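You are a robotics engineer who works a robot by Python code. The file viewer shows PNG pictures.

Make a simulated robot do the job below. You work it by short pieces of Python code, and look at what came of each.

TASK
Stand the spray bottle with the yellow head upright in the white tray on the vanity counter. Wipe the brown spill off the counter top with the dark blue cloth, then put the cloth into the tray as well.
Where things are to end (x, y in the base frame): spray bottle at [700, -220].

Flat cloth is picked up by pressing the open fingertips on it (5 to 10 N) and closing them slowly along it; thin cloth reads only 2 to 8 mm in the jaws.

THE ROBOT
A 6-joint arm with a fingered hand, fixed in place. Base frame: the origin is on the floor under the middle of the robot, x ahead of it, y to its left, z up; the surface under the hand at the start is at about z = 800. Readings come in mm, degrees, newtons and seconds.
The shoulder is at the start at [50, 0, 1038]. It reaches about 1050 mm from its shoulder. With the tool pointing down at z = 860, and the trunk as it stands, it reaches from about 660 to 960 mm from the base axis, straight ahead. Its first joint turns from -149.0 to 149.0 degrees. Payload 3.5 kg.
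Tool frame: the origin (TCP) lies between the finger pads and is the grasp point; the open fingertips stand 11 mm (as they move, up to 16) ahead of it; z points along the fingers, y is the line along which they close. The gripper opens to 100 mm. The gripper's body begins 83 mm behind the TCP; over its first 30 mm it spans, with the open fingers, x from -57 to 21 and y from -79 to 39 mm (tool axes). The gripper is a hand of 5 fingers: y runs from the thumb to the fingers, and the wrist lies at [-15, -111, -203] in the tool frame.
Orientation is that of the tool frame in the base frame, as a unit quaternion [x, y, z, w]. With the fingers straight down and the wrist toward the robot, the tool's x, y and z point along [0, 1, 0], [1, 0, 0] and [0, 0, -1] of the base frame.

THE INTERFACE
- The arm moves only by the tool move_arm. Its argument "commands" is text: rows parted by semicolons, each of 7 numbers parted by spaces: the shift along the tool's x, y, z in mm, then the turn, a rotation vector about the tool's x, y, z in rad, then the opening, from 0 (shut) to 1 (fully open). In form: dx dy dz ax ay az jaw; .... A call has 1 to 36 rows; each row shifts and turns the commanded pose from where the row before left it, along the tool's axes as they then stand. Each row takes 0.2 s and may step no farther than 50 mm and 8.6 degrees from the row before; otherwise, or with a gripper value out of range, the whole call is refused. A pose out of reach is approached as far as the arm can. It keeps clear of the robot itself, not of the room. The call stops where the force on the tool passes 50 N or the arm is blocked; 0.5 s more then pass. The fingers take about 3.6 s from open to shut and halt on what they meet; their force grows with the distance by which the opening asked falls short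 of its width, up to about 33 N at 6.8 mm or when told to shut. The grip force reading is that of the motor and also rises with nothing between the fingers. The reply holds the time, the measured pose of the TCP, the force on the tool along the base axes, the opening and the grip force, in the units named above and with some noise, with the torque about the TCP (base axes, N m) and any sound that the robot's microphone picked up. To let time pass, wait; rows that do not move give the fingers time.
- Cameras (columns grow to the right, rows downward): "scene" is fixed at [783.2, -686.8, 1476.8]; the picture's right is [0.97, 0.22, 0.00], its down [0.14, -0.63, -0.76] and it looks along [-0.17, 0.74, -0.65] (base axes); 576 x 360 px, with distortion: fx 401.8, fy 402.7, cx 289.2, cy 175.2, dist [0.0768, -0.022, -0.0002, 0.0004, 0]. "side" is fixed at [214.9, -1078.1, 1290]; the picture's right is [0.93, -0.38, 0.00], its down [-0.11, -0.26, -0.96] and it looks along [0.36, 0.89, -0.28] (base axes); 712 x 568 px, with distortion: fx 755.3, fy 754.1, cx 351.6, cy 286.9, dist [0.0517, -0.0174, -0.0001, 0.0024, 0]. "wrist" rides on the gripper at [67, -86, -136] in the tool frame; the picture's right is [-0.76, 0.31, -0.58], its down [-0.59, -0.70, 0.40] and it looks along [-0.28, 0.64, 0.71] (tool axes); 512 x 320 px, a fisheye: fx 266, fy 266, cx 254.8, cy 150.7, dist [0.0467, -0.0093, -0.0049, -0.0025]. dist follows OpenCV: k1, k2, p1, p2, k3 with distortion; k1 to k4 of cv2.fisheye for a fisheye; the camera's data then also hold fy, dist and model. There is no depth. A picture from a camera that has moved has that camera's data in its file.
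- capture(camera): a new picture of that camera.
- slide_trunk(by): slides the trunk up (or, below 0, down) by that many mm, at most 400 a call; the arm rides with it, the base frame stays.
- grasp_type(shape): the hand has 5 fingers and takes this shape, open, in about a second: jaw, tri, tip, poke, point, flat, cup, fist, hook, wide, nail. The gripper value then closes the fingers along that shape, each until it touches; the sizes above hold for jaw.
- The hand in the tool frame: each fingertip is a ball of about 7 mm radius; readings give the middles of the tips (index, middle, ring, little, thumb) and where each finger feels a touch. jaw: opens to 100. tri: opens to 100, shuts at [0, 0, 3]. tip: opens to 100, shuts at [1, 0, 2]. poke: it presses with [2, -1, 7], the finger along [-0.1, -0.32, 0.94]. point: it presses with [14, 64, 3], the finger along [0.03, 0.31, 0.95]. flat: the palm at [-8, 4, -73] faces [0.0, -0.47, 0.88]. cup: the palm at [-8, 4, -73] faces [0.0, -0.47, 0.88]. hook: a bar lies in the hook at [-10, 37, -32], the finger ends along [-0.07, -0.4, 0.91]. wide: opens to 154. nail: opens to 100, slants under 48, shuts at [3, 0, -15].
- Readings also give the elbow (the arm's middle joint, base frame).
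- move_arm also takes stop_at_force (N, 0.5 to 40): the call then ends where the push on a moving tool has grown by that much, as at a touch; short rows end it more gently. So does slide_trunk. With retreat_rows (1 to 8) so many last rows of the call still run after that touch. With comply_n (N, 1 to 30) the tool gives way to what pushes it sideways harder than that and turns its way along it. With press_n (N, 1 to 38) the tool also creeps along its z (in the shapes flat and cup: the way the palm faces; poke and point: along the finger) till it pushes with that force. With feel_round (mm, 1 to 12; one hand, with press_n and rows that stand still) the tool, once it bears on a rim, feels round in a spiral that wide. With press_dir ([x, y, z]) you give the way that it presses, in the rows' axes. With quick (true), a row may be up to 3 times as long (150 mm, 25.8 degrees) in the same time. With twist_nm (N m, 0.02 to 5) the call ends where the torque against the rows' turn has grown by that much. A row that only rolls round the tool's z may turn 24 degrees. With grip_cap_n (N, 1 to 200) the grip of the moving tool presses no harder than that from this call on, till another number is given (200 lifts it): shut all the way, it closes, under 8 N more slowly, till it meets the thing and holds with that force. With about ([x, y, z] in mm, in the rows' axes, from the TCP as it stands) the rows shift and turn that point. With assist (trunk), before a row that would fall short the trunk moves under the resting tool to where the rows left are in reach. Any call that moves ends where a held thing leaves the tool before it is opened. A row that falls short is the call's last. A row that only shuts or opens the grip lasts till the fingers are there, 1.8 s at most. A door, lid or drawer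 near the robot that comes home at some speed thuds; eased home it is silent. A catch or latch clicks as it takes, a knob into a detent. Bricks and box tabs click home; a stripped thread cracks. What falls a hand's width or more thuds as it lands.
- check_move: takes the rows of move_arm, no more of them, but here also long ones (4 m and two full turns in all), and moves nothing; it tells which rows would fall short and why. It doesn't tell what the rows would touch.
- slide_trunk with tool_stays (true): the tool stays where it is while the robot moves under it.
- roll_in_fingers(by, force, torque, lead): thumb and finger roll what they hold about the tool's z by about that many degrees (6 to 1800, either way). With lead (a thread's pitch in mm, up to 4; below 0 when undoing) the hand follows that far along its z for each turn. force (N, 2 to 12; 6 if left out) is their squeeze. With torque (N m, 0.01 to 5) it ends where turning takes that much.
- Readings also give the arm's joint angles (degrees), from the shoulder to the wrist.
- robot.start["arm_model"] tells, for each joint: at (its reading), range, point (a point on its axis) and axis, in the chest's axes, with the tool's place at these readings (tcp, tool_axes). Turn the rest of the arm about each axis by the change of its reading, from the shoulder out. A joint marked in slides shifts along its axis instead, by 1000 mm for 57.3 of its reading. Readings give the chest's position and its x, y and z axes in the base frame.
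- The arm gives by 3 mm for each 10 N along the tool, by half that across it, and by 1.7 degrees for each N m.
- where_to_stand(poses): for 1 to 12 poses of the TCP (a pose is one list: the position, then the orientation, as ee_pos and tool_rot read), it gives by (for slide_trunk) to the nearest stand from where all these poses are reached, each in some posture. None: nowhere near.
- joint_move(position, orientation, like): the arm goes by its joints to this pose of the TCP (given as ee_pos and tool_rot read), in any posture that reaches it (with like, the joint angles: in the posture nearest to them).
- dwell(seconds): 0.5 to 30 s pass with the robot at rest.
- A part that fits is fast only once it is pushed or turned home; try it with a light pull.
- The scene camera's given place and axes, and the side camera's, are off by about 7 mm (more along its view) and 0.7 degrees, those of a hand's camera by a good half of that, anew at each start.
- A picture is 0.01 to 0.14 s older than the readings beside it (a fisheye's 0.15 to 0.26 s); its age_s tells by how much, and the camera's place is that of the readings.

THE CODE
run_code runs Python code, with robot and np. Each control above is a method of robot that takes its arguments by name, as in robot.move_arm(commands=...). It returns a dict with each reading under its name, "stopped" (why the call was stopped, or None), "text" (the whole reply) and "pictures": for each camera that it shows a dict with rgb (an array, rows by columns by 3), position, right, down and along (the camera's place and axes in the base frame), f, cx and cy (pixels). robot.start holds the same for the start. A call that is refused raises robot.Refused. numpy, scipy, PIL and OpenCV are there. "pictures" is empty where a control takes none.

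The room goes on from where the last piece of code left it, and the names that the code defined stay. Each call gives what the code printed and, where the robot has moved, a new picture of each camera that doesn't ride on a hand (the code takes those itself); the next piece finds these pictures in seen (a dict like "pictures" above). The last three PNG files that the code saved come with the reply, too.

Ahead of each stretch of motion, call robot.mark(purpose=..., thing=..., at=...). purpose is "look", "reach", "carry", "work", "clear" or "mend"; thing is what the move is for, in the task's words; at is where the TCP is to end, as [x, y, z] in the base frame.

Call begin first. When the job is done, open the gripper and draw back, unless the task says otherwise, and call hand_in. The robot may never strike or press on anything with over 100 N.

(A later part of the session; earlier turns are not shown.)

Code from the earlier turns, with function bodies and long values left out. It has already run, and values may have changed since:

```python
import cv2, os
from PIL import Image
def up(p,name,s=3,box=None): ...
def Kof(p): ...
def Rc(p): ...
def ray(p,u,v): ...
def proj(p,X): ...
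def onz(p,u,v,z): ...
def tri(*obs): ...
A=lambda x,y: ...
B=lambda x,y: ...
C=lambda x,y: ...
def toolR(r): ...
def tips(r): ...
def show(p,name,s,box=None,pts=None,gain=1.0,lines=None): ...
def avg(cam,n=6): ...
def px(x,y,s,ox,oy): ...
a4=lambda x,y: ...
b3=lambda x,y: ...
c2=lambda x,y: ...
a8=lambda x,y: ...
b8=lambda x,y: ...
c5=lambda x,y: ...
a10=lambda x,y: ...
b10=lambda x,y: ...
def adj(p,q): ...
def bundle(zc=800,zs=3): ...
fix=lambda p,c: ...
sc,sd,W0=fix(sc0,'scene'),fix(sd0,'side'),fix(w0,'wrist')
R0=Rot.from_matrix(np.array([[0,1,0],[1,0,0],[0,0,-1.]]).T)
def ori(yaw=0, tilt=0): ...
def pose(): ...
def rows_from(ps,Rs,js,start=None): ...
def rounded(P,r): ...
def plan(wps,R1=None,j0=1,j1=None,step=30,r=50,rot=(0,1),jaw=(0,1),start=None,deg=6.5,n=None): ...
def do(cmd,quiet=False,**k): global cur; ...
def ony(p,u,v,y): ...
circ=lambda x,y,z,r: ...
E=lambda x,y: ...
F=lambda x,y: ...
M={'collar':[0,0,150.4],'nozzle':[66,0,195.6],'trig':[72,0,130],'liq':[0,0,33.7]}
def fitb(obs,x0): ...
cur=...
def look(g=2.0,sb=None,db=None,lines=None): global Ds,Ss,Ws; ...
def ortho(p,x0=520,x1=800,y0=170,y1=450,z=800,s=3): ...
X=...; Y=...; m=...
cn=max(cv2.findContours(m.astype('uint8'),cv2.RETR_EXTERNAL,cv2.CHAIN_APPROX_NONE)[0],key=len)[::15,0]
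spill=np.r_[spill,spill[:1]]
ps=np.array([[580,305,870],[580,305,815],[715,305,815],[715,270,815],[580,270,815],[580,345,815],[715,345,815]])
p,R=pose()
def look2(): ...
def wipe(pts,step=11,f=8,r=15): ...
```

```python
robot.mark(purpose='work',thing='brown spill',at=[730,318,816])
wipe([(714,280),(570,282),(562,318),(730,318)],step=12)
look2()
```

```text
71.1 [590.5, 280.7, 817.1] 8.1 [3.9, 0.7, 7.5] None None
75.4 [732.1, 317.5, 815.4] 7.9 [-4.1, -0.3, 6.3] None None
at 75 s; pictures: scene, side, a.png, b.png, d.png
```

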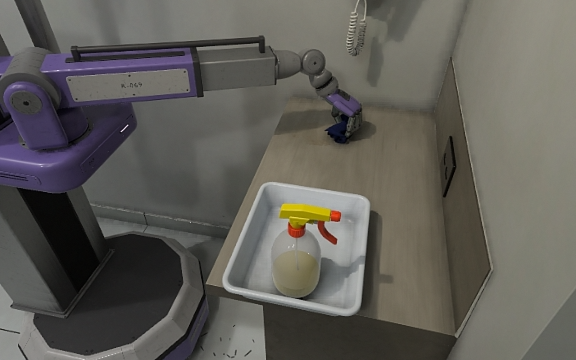

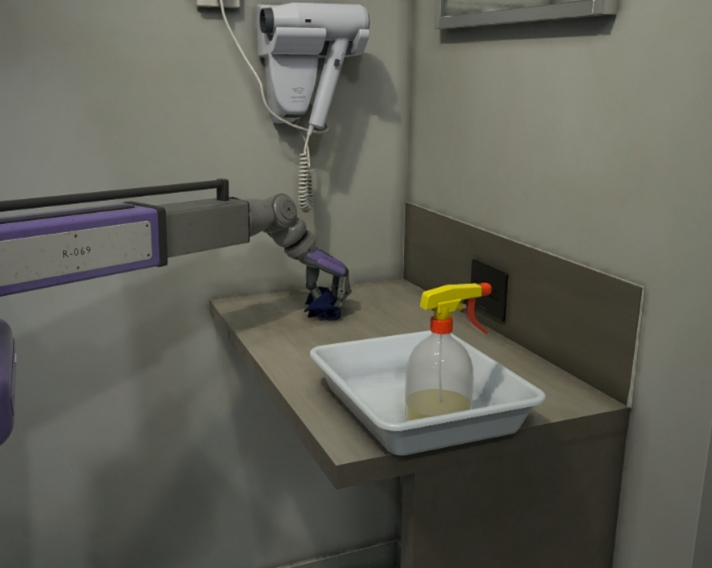

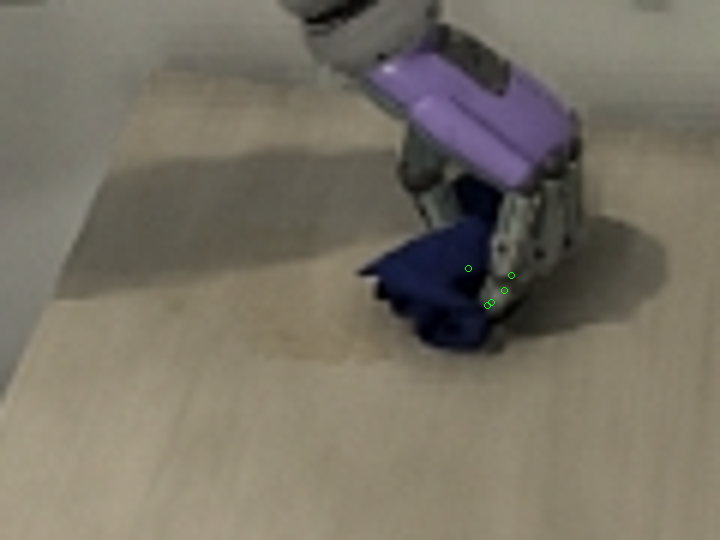

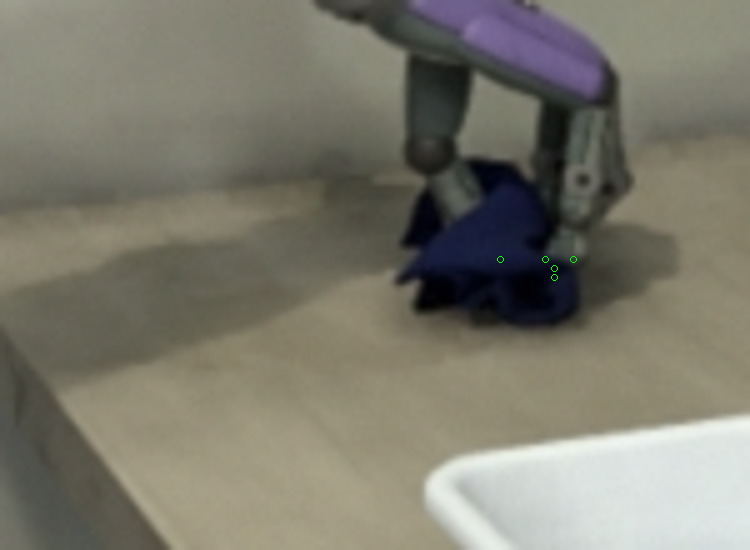

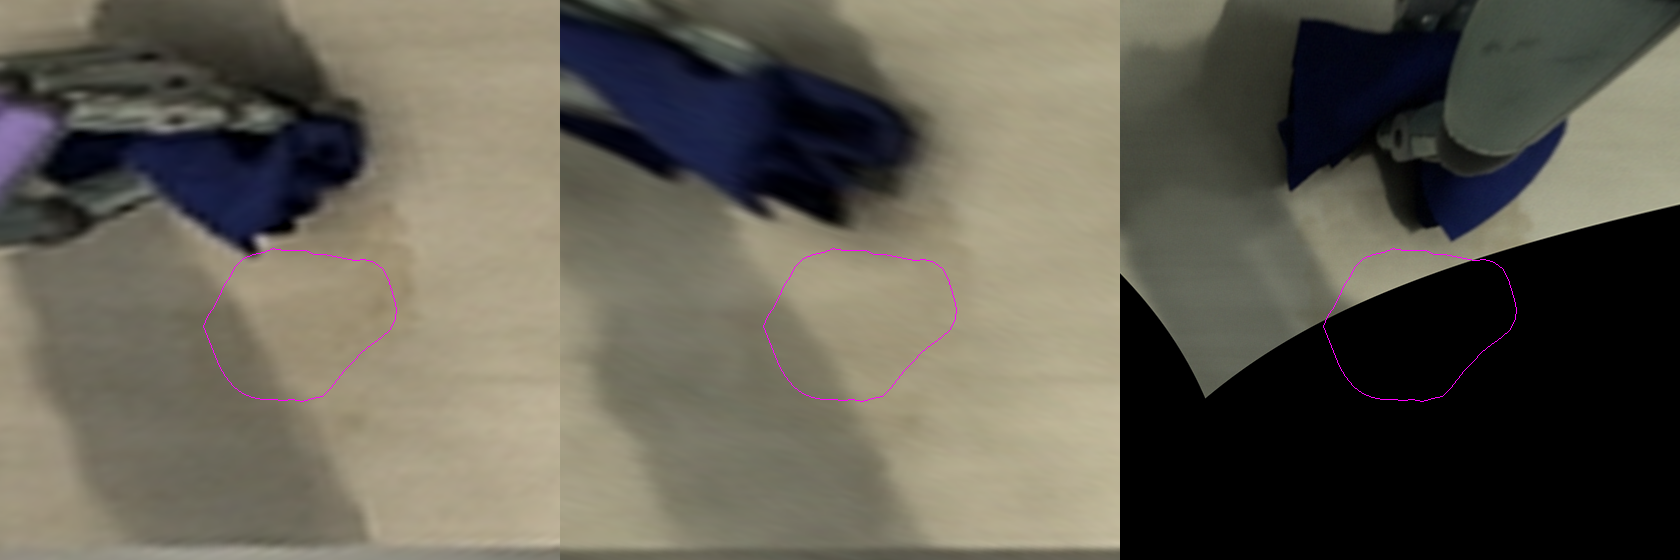

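```python
def chroma(n=8):
    out=[]
    for nm in ('scene','side','wrist'):
        c=fix(avg(nm,n),nm);im=cv2.GaussianBlur(ortho(c,s=2)[0],(0,0),2.5)+1
        t=np.log(np.maximum(im[...,0],1)/np.maximum(im[...,2],1));t=t-np.median(t[im[...,0]>60])
        g=np.clip(110+t*900,0,255).astype('uint8');g=np.dstack([g]*3).copy()
        cv2.polylines(g,[np.c_[(450-spill[:,1])*2,(800-spill[:,0])*2].astype('int32')],True,(255,0,255),1)
        out.append(np.vstack([g,np.clip(im*1.5,0,255).astype('uint8')]))
    Image.fromarray(np.hstack(out)).save('d.png')
chroma()
```

```text
at 75 s; pictures: d.png
```

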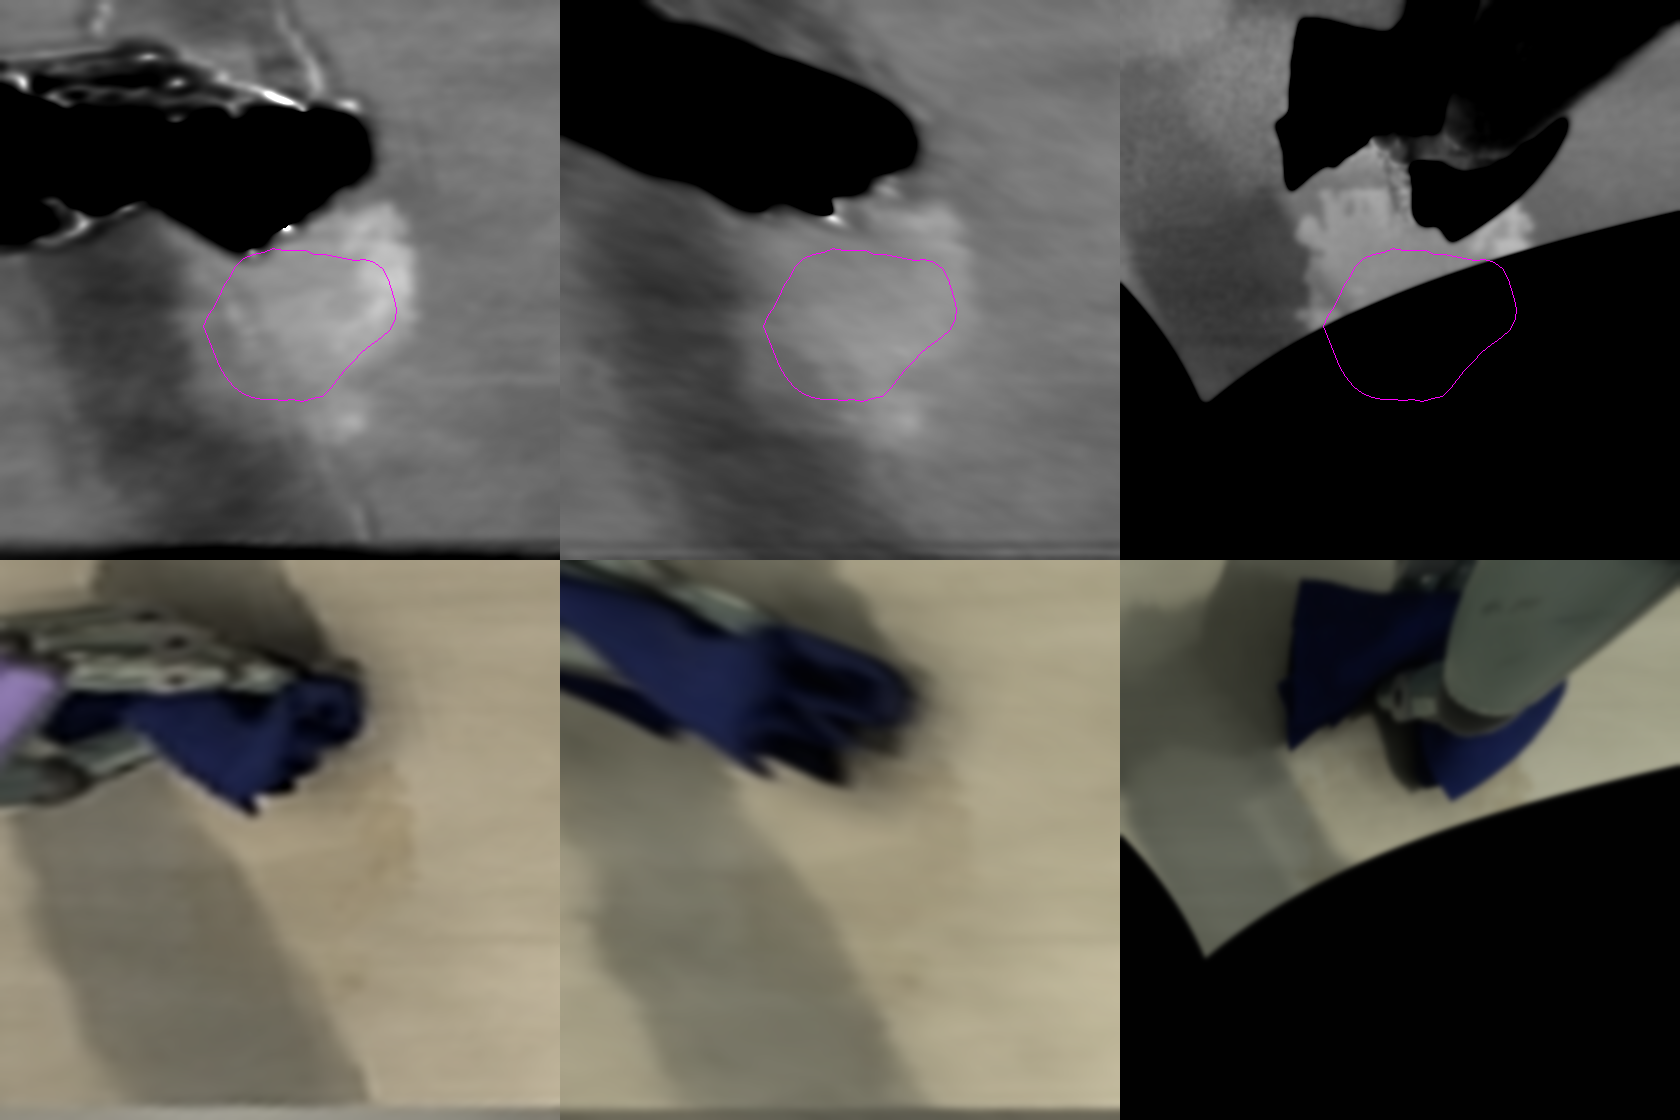

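```python
robot.mark(purpose='work',thing='brown spill',at=[735,268,816])
wipe([(728,368),(566,368),(566,336),(730,336),(730,300),(566,302),(574,273),(735,266)],step=13)
chroma()
```

```text
82.0 [724.2, 334.8, 814.8] 7.9 [-3.7, -0.2, 6.5] None None
88.5 [734.3, 266.3, 815.6] 7.9 [-5.0, 0.6, 8.2] None None
at 89 s; pictures: scene, side, d.png
```

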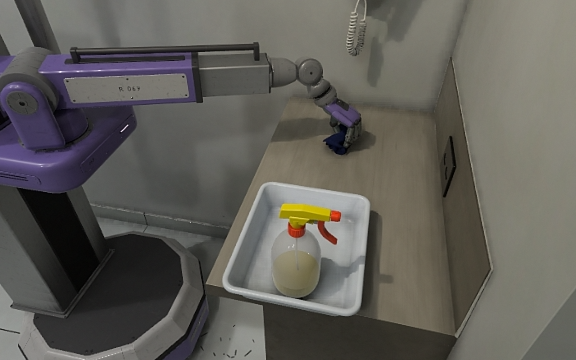

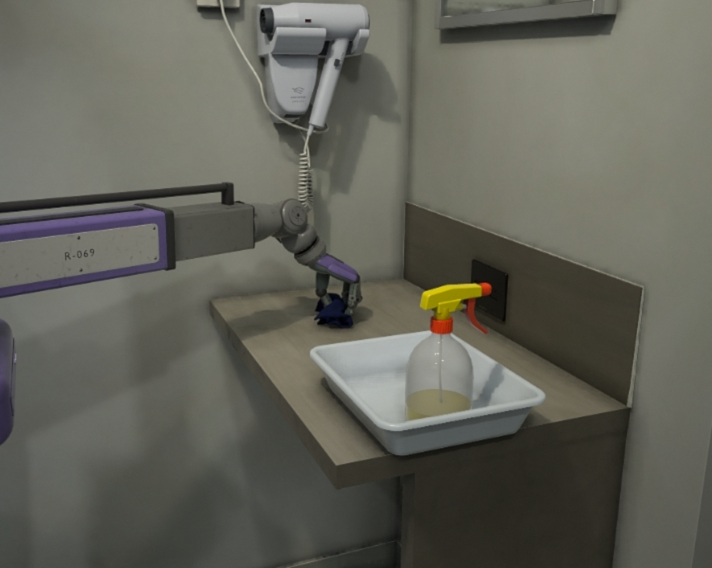

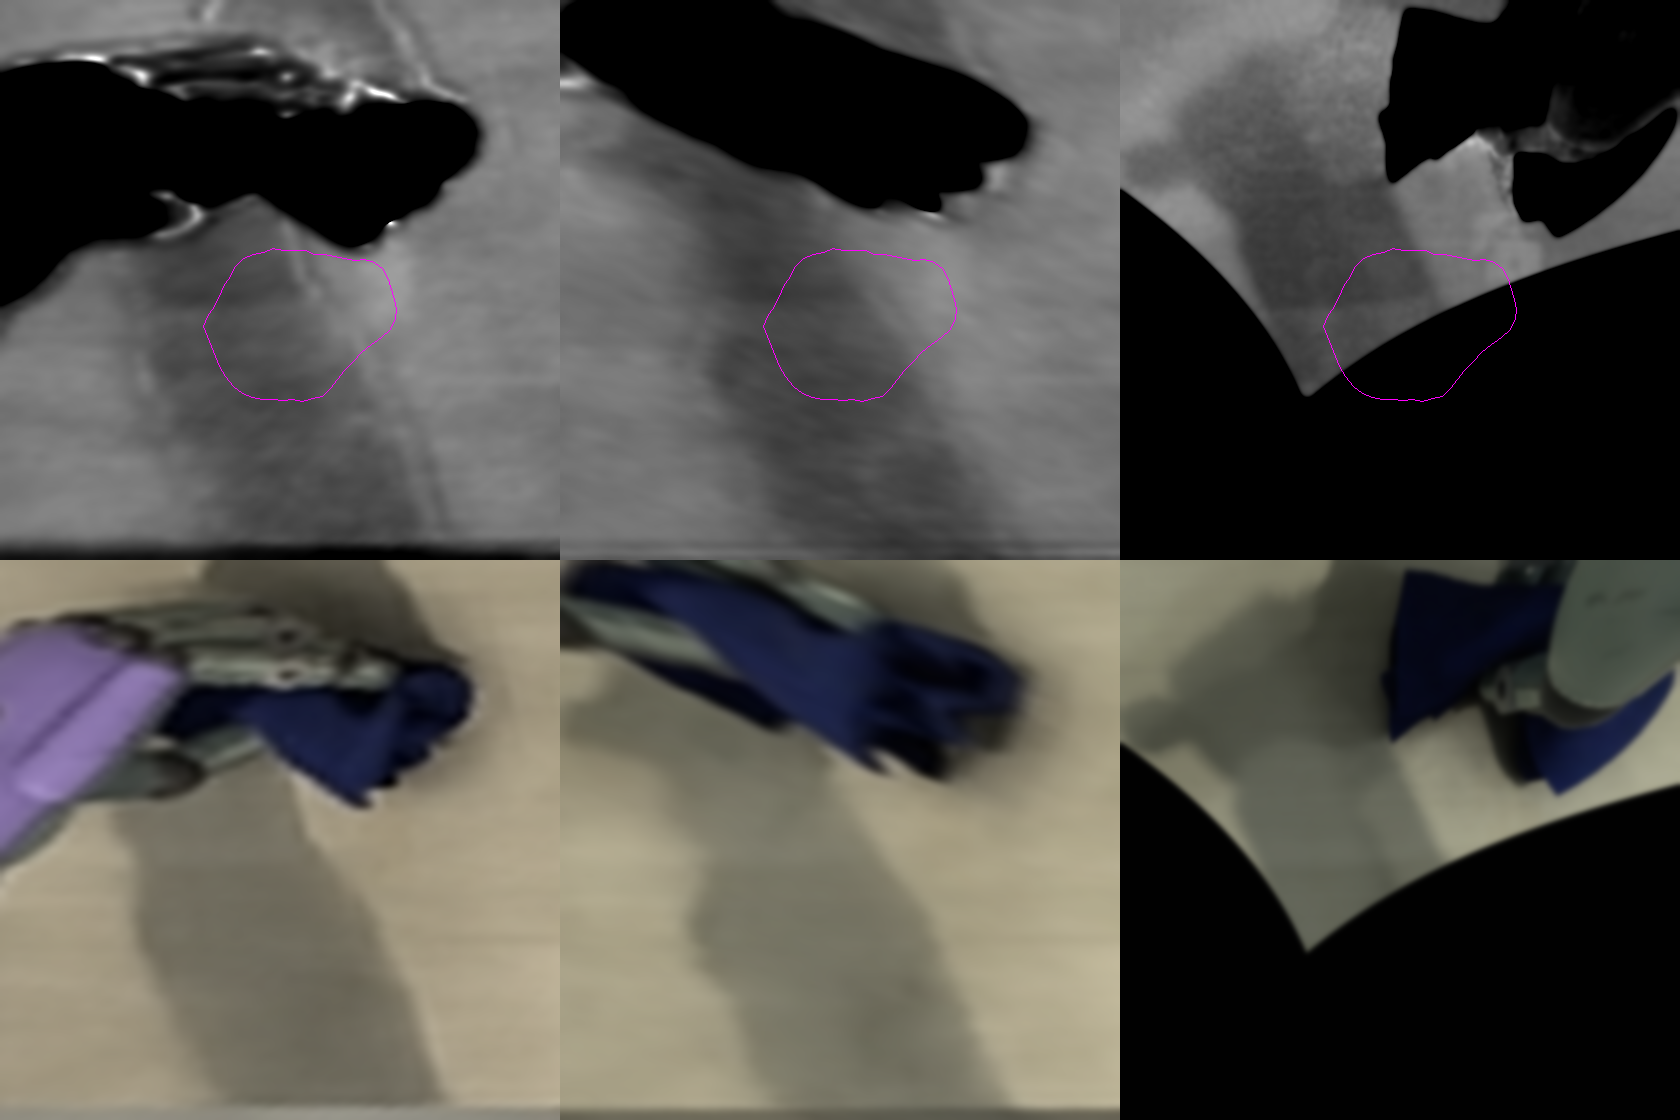

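```python
robot.mark(purpose='work',thing='brown spill',at=[595,280,816])
wipe([(705,278),(595,280)],step=12)
Rt=ori(-90,0)
robot.mark(purpose='carry',thing='dark blue cloth',at=[700,-96,824])
c=plan([[602,272,925],[700,-80,945],[700,-96,885]],Rt,0,0,step=30,r=55,rot=(.12,.85))
t=robot.check_move(commands=c)['text'];print(t)
if t.startswith('every row'): do(c)
look(1.4)
chroma()
```

```text
91.7 [598.2, 279.6, 814.9] 7.9 [3.8, -1.0, 6.6] None None
every row is in reach
fingertips at the last pose, as now bent (base frame): [[703.0, -112.0, 877.0], [687.0, -111.0, 877.0], [671.0, -105.0, 880.0], [656.0, -105.0, 893.0], [700.0, -91.0, 881.0]]
clock: 97.4
ee_pos: [698.8, -96.9, 879.2]
tool_rot: [1.0, -0.001, -0.003, -0.002]
contact_force: [0.2, 0.5, -0.9]
ft_torque: [-0.01, -0.01, 0.06]
width: 7.3
grasp_force: 33.5
shape: jaw
fingertips: [[5.6, 14.0, 3.2], [-11.8, 17.3, 4.9], [-27.0, 10.1, 0.7], [-43.0, 8.7, -12.2], [-6.3, -4.9, -0.3]]
joint angles: [-1.1, 94.1, 0.0, 9.0, -36.9, -94.3, 88.3]
elbow: [586.5, 10.4, 1077.9]
joints allow a turn about the tool's z of: [30.0, -150.0]
trunk travel left (down, up): [-533.0, 177.0]
chest position: [1.7, 0.4, 1038.4]
chest axes: [[1.0, 0.0, -0.0009], [0.0, 1.0, -0.0006], [0.0009, 0.0006, 1.0]]
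numpy/_core/fromnumeric.py:3860: RuntimeWarning: Mean of empty slice.
  return _methods._mean(a, axis=axis, dtype=dtype,
numpy/_core/_methods.py:144: RuntimeWarning: invalid value encountered in divide
  ret = ret.dtype.type(ret / rcount)
code21:7: RuntimeWarning: invalid value encountered in cast
  g=np.clip(110+t*900,0,255).astype('uint8');g=np.dstack([g]*3).copy()
at 97 s; pictures: scene, side, a.png, b.png, d.png
```

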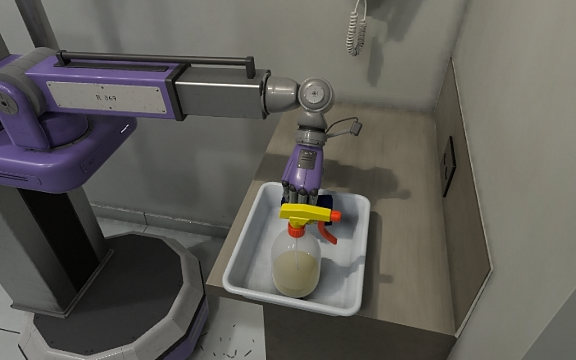

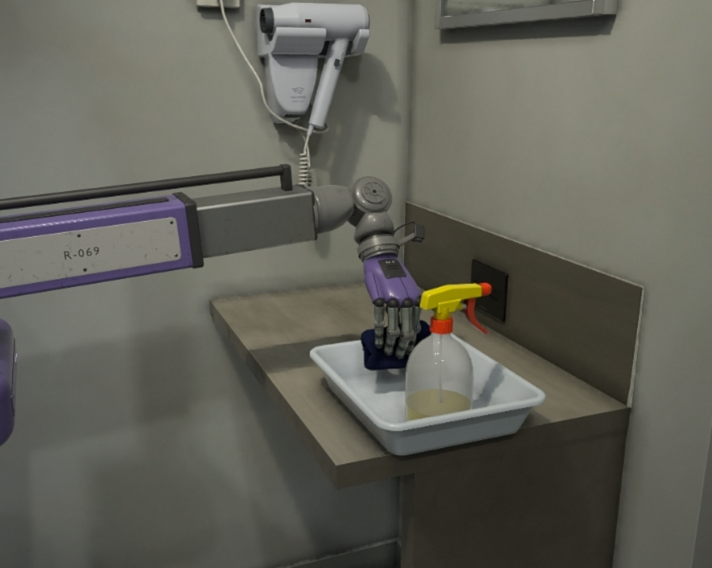

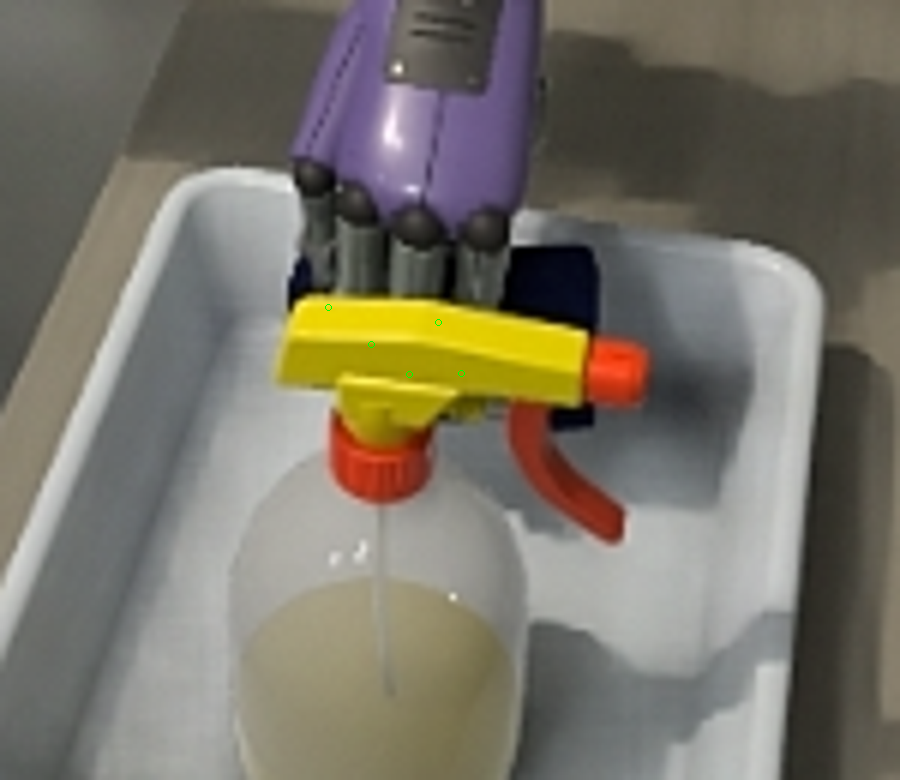

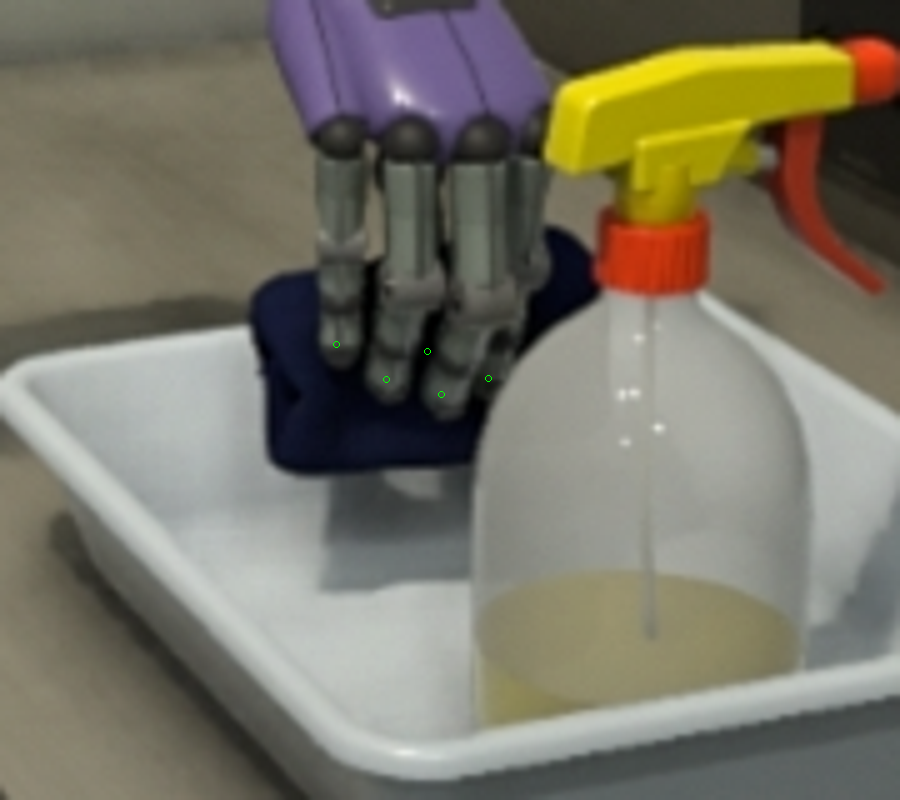

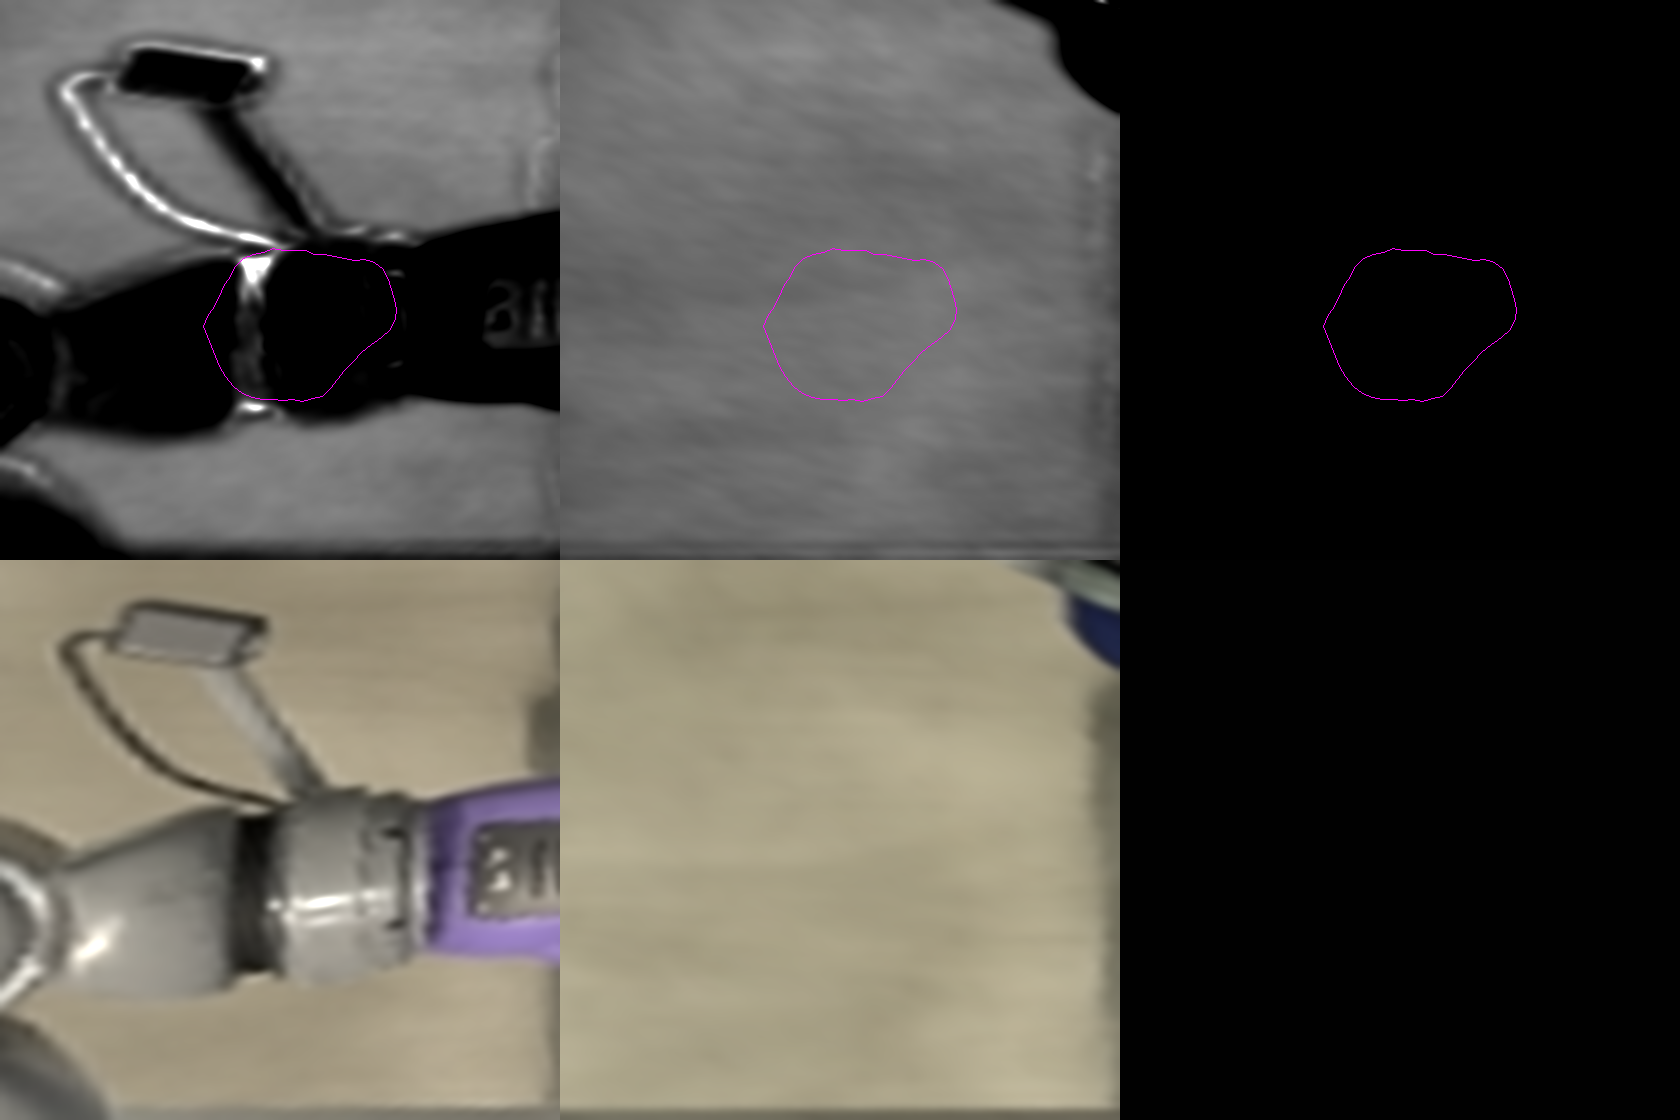

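```python
do(plan([[700,-96,827]],Rt,0,0,step=16),quiet=True);print(cur['ee_pos'],cur['contact_force'],cur['stopped'])
robot.mark(purpose='clear',thing='dark blue cloth',at=[650,-40,1040])
do('0 0 0 0 0 0 .55',quiet=True);print(cur['ee_pos'],cur['width'],cur['contact_force'],cur['stopped'],cur.get('touch'))
do(plan([[700,-96,950],[650,-40,1040]],Rt,.55,.9,step=26,r=50,jaw=(.4,1)))
look(1.4,(210,85,450,330),(200,255,560,470))
show(Ss,'a.png',4,(210,85,450,330),None,1.1);show(Ds,'b.png',3,(200,255,560,470),None,1.1)
```

```text
[699.6, -94.5, 828.4] [-0.1, 0.3, 0.8] None
[699.3, -94.4, 828.3] 55.7 [-0.8, -0.8, 0.6] None None
clock: 103.7
ee_pos: [647.4, -41.4, 1039.6]
tool_rot: [1.0, 0.001, -0.001, 0.002]
contact_force: [0.0, 0.1, -0.7]
ft_torque: [-0.03, -0.04, 0.0]
width: 89.9
grasp_force: 0.1
shape: jaw
fingertips: [[5.9, 50.5, 0.9], [-10.7, 52.6, 4.1], [-27.7, 53.3, -0.7], [-43.8, 50.1, -18.9], [0.4, -53.3, 2.9]]
joint angles: [-6.9, 109.2, 0.0, 8.1, -39.4, -109.3, 83.3]
elbow: [539.0, 58.7, 1211.8]
joints allow a turn about the tool's z of: [10.0, -140.0]
trunk travel left (down, up): [-533.0, 177.0]
chest position: [1.5, 0.6, 1038.4]
chest axes: [[1.0, 0.0, -0.0008], [0.0, 1.0, -0.0008], [0.0008, 0.0008, 1.0]]
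at 104 s; pictures: scene, side, c.png, a.png, b.png
```

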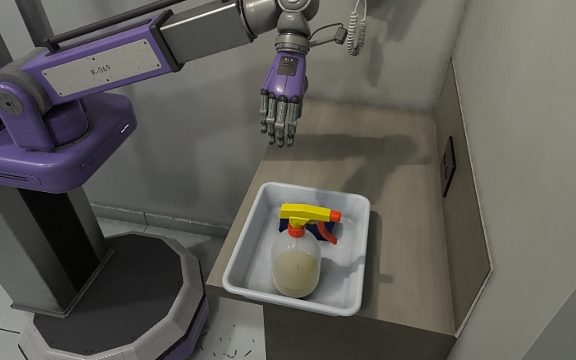

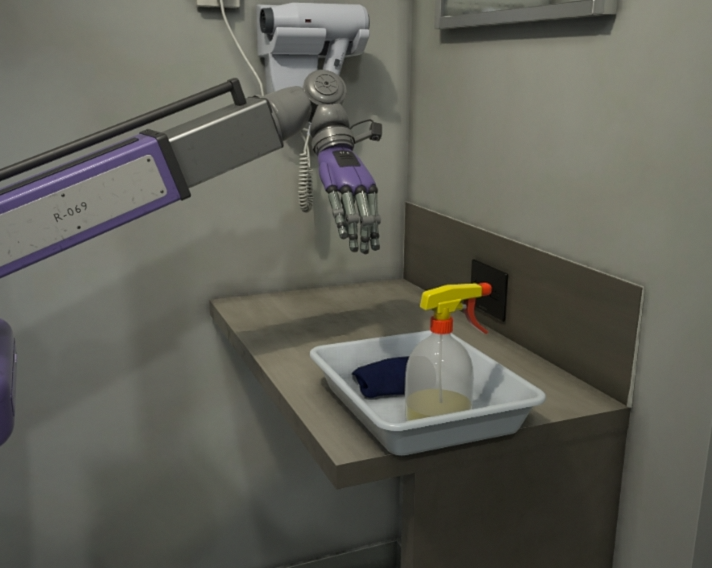

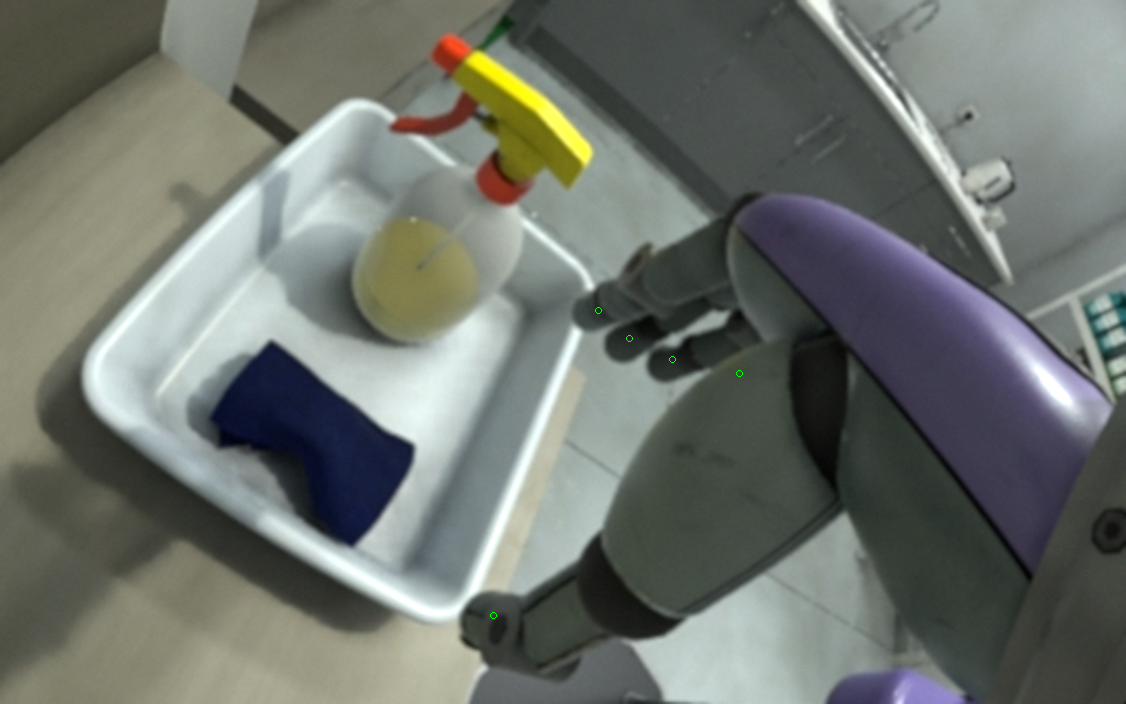

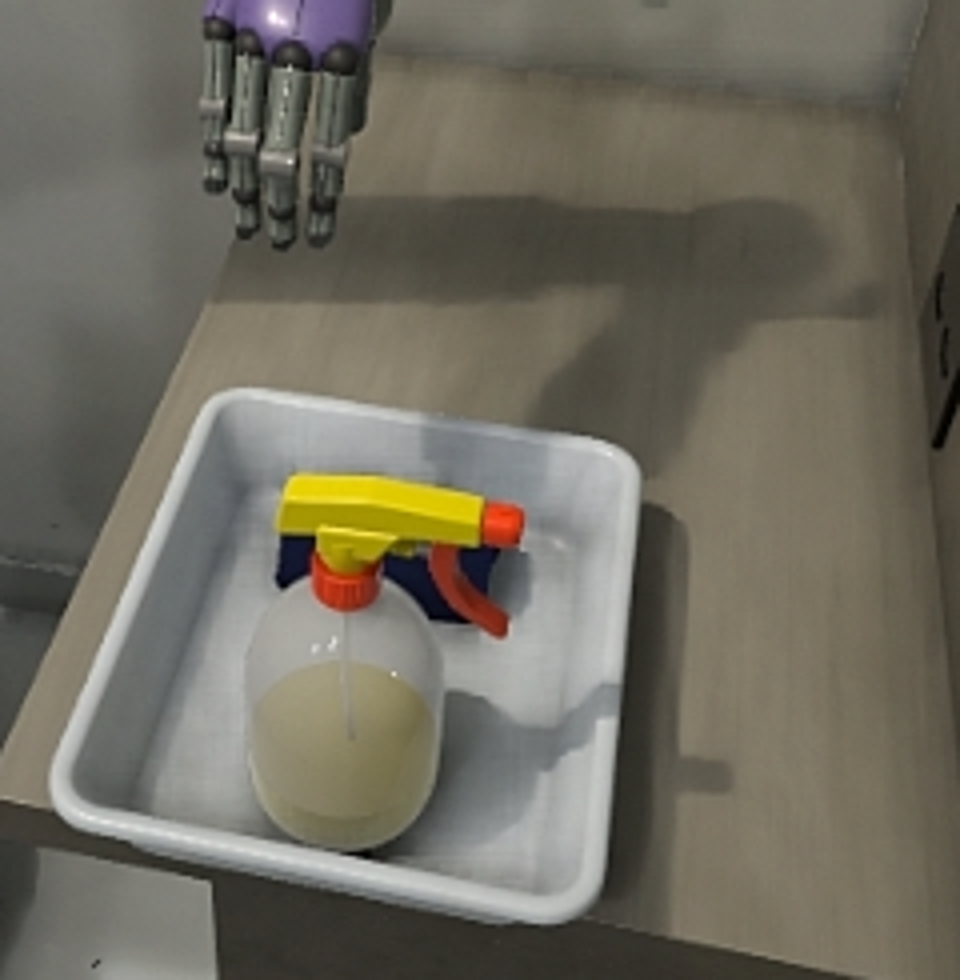

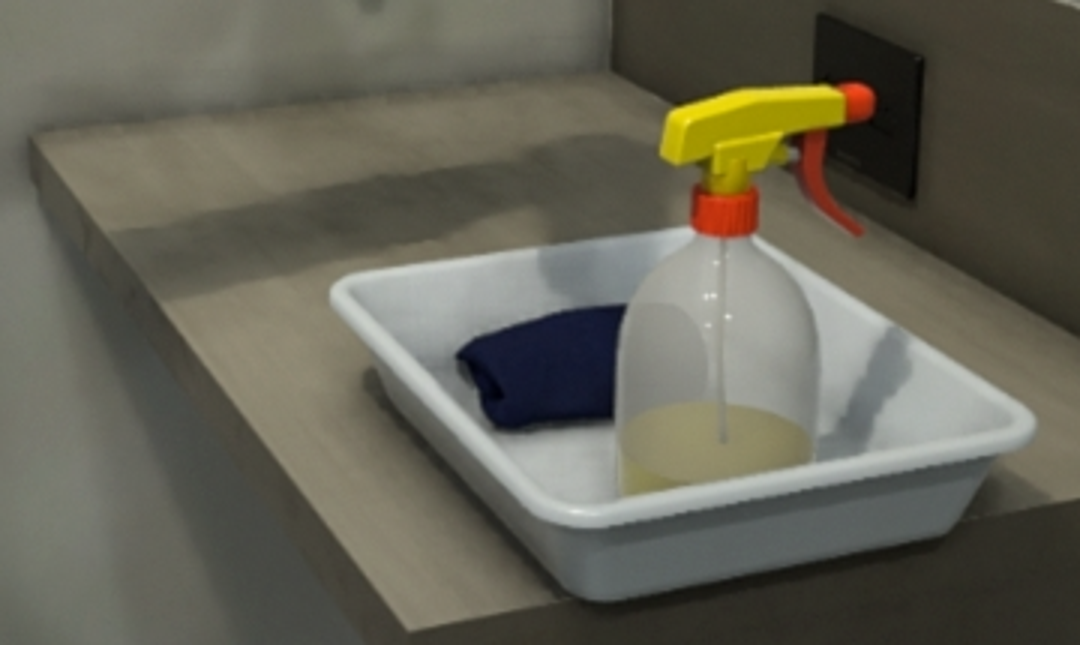

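```python
obs=[(Ss,n,px(*q,4,210,85)) for n,q in zip(M,[(346,575),(503,524),(498,624),(342,738)])]+\
    [(Ds,n,px(*q,3,200,255)) for n,q in zip(M,[(725,210),(857,102),(857,231),(714,444)])]+\
    [(Ws,n,px(*q,2.2,0,0)) for n,q in zip(M,[(505,177),(451,54),(397,125),(419,268)])]
bp,bR=fitb(obs,[700,-216,803,0,0,0]);print(bp,np.degrees(bR.as_rotvec()))
```

```text
[[ 0.3  0.7  2.4  0.4 -0.3 -1.4 -0.4  0.2  0.6  0.6 -2.2  1.4]
 [-0.1 -0.1  1.3 -0.2  0.6 -0.8  0.4  0.9  0.2 -1.8 -0.5  2.4]]
[ 698.7 -217.5  801.7] [ 0.6 -0.3  2.2]
at 104 s; pictures: none, as the robot has not moved
```

Request:
hand_in()

```text
Handed in.
```

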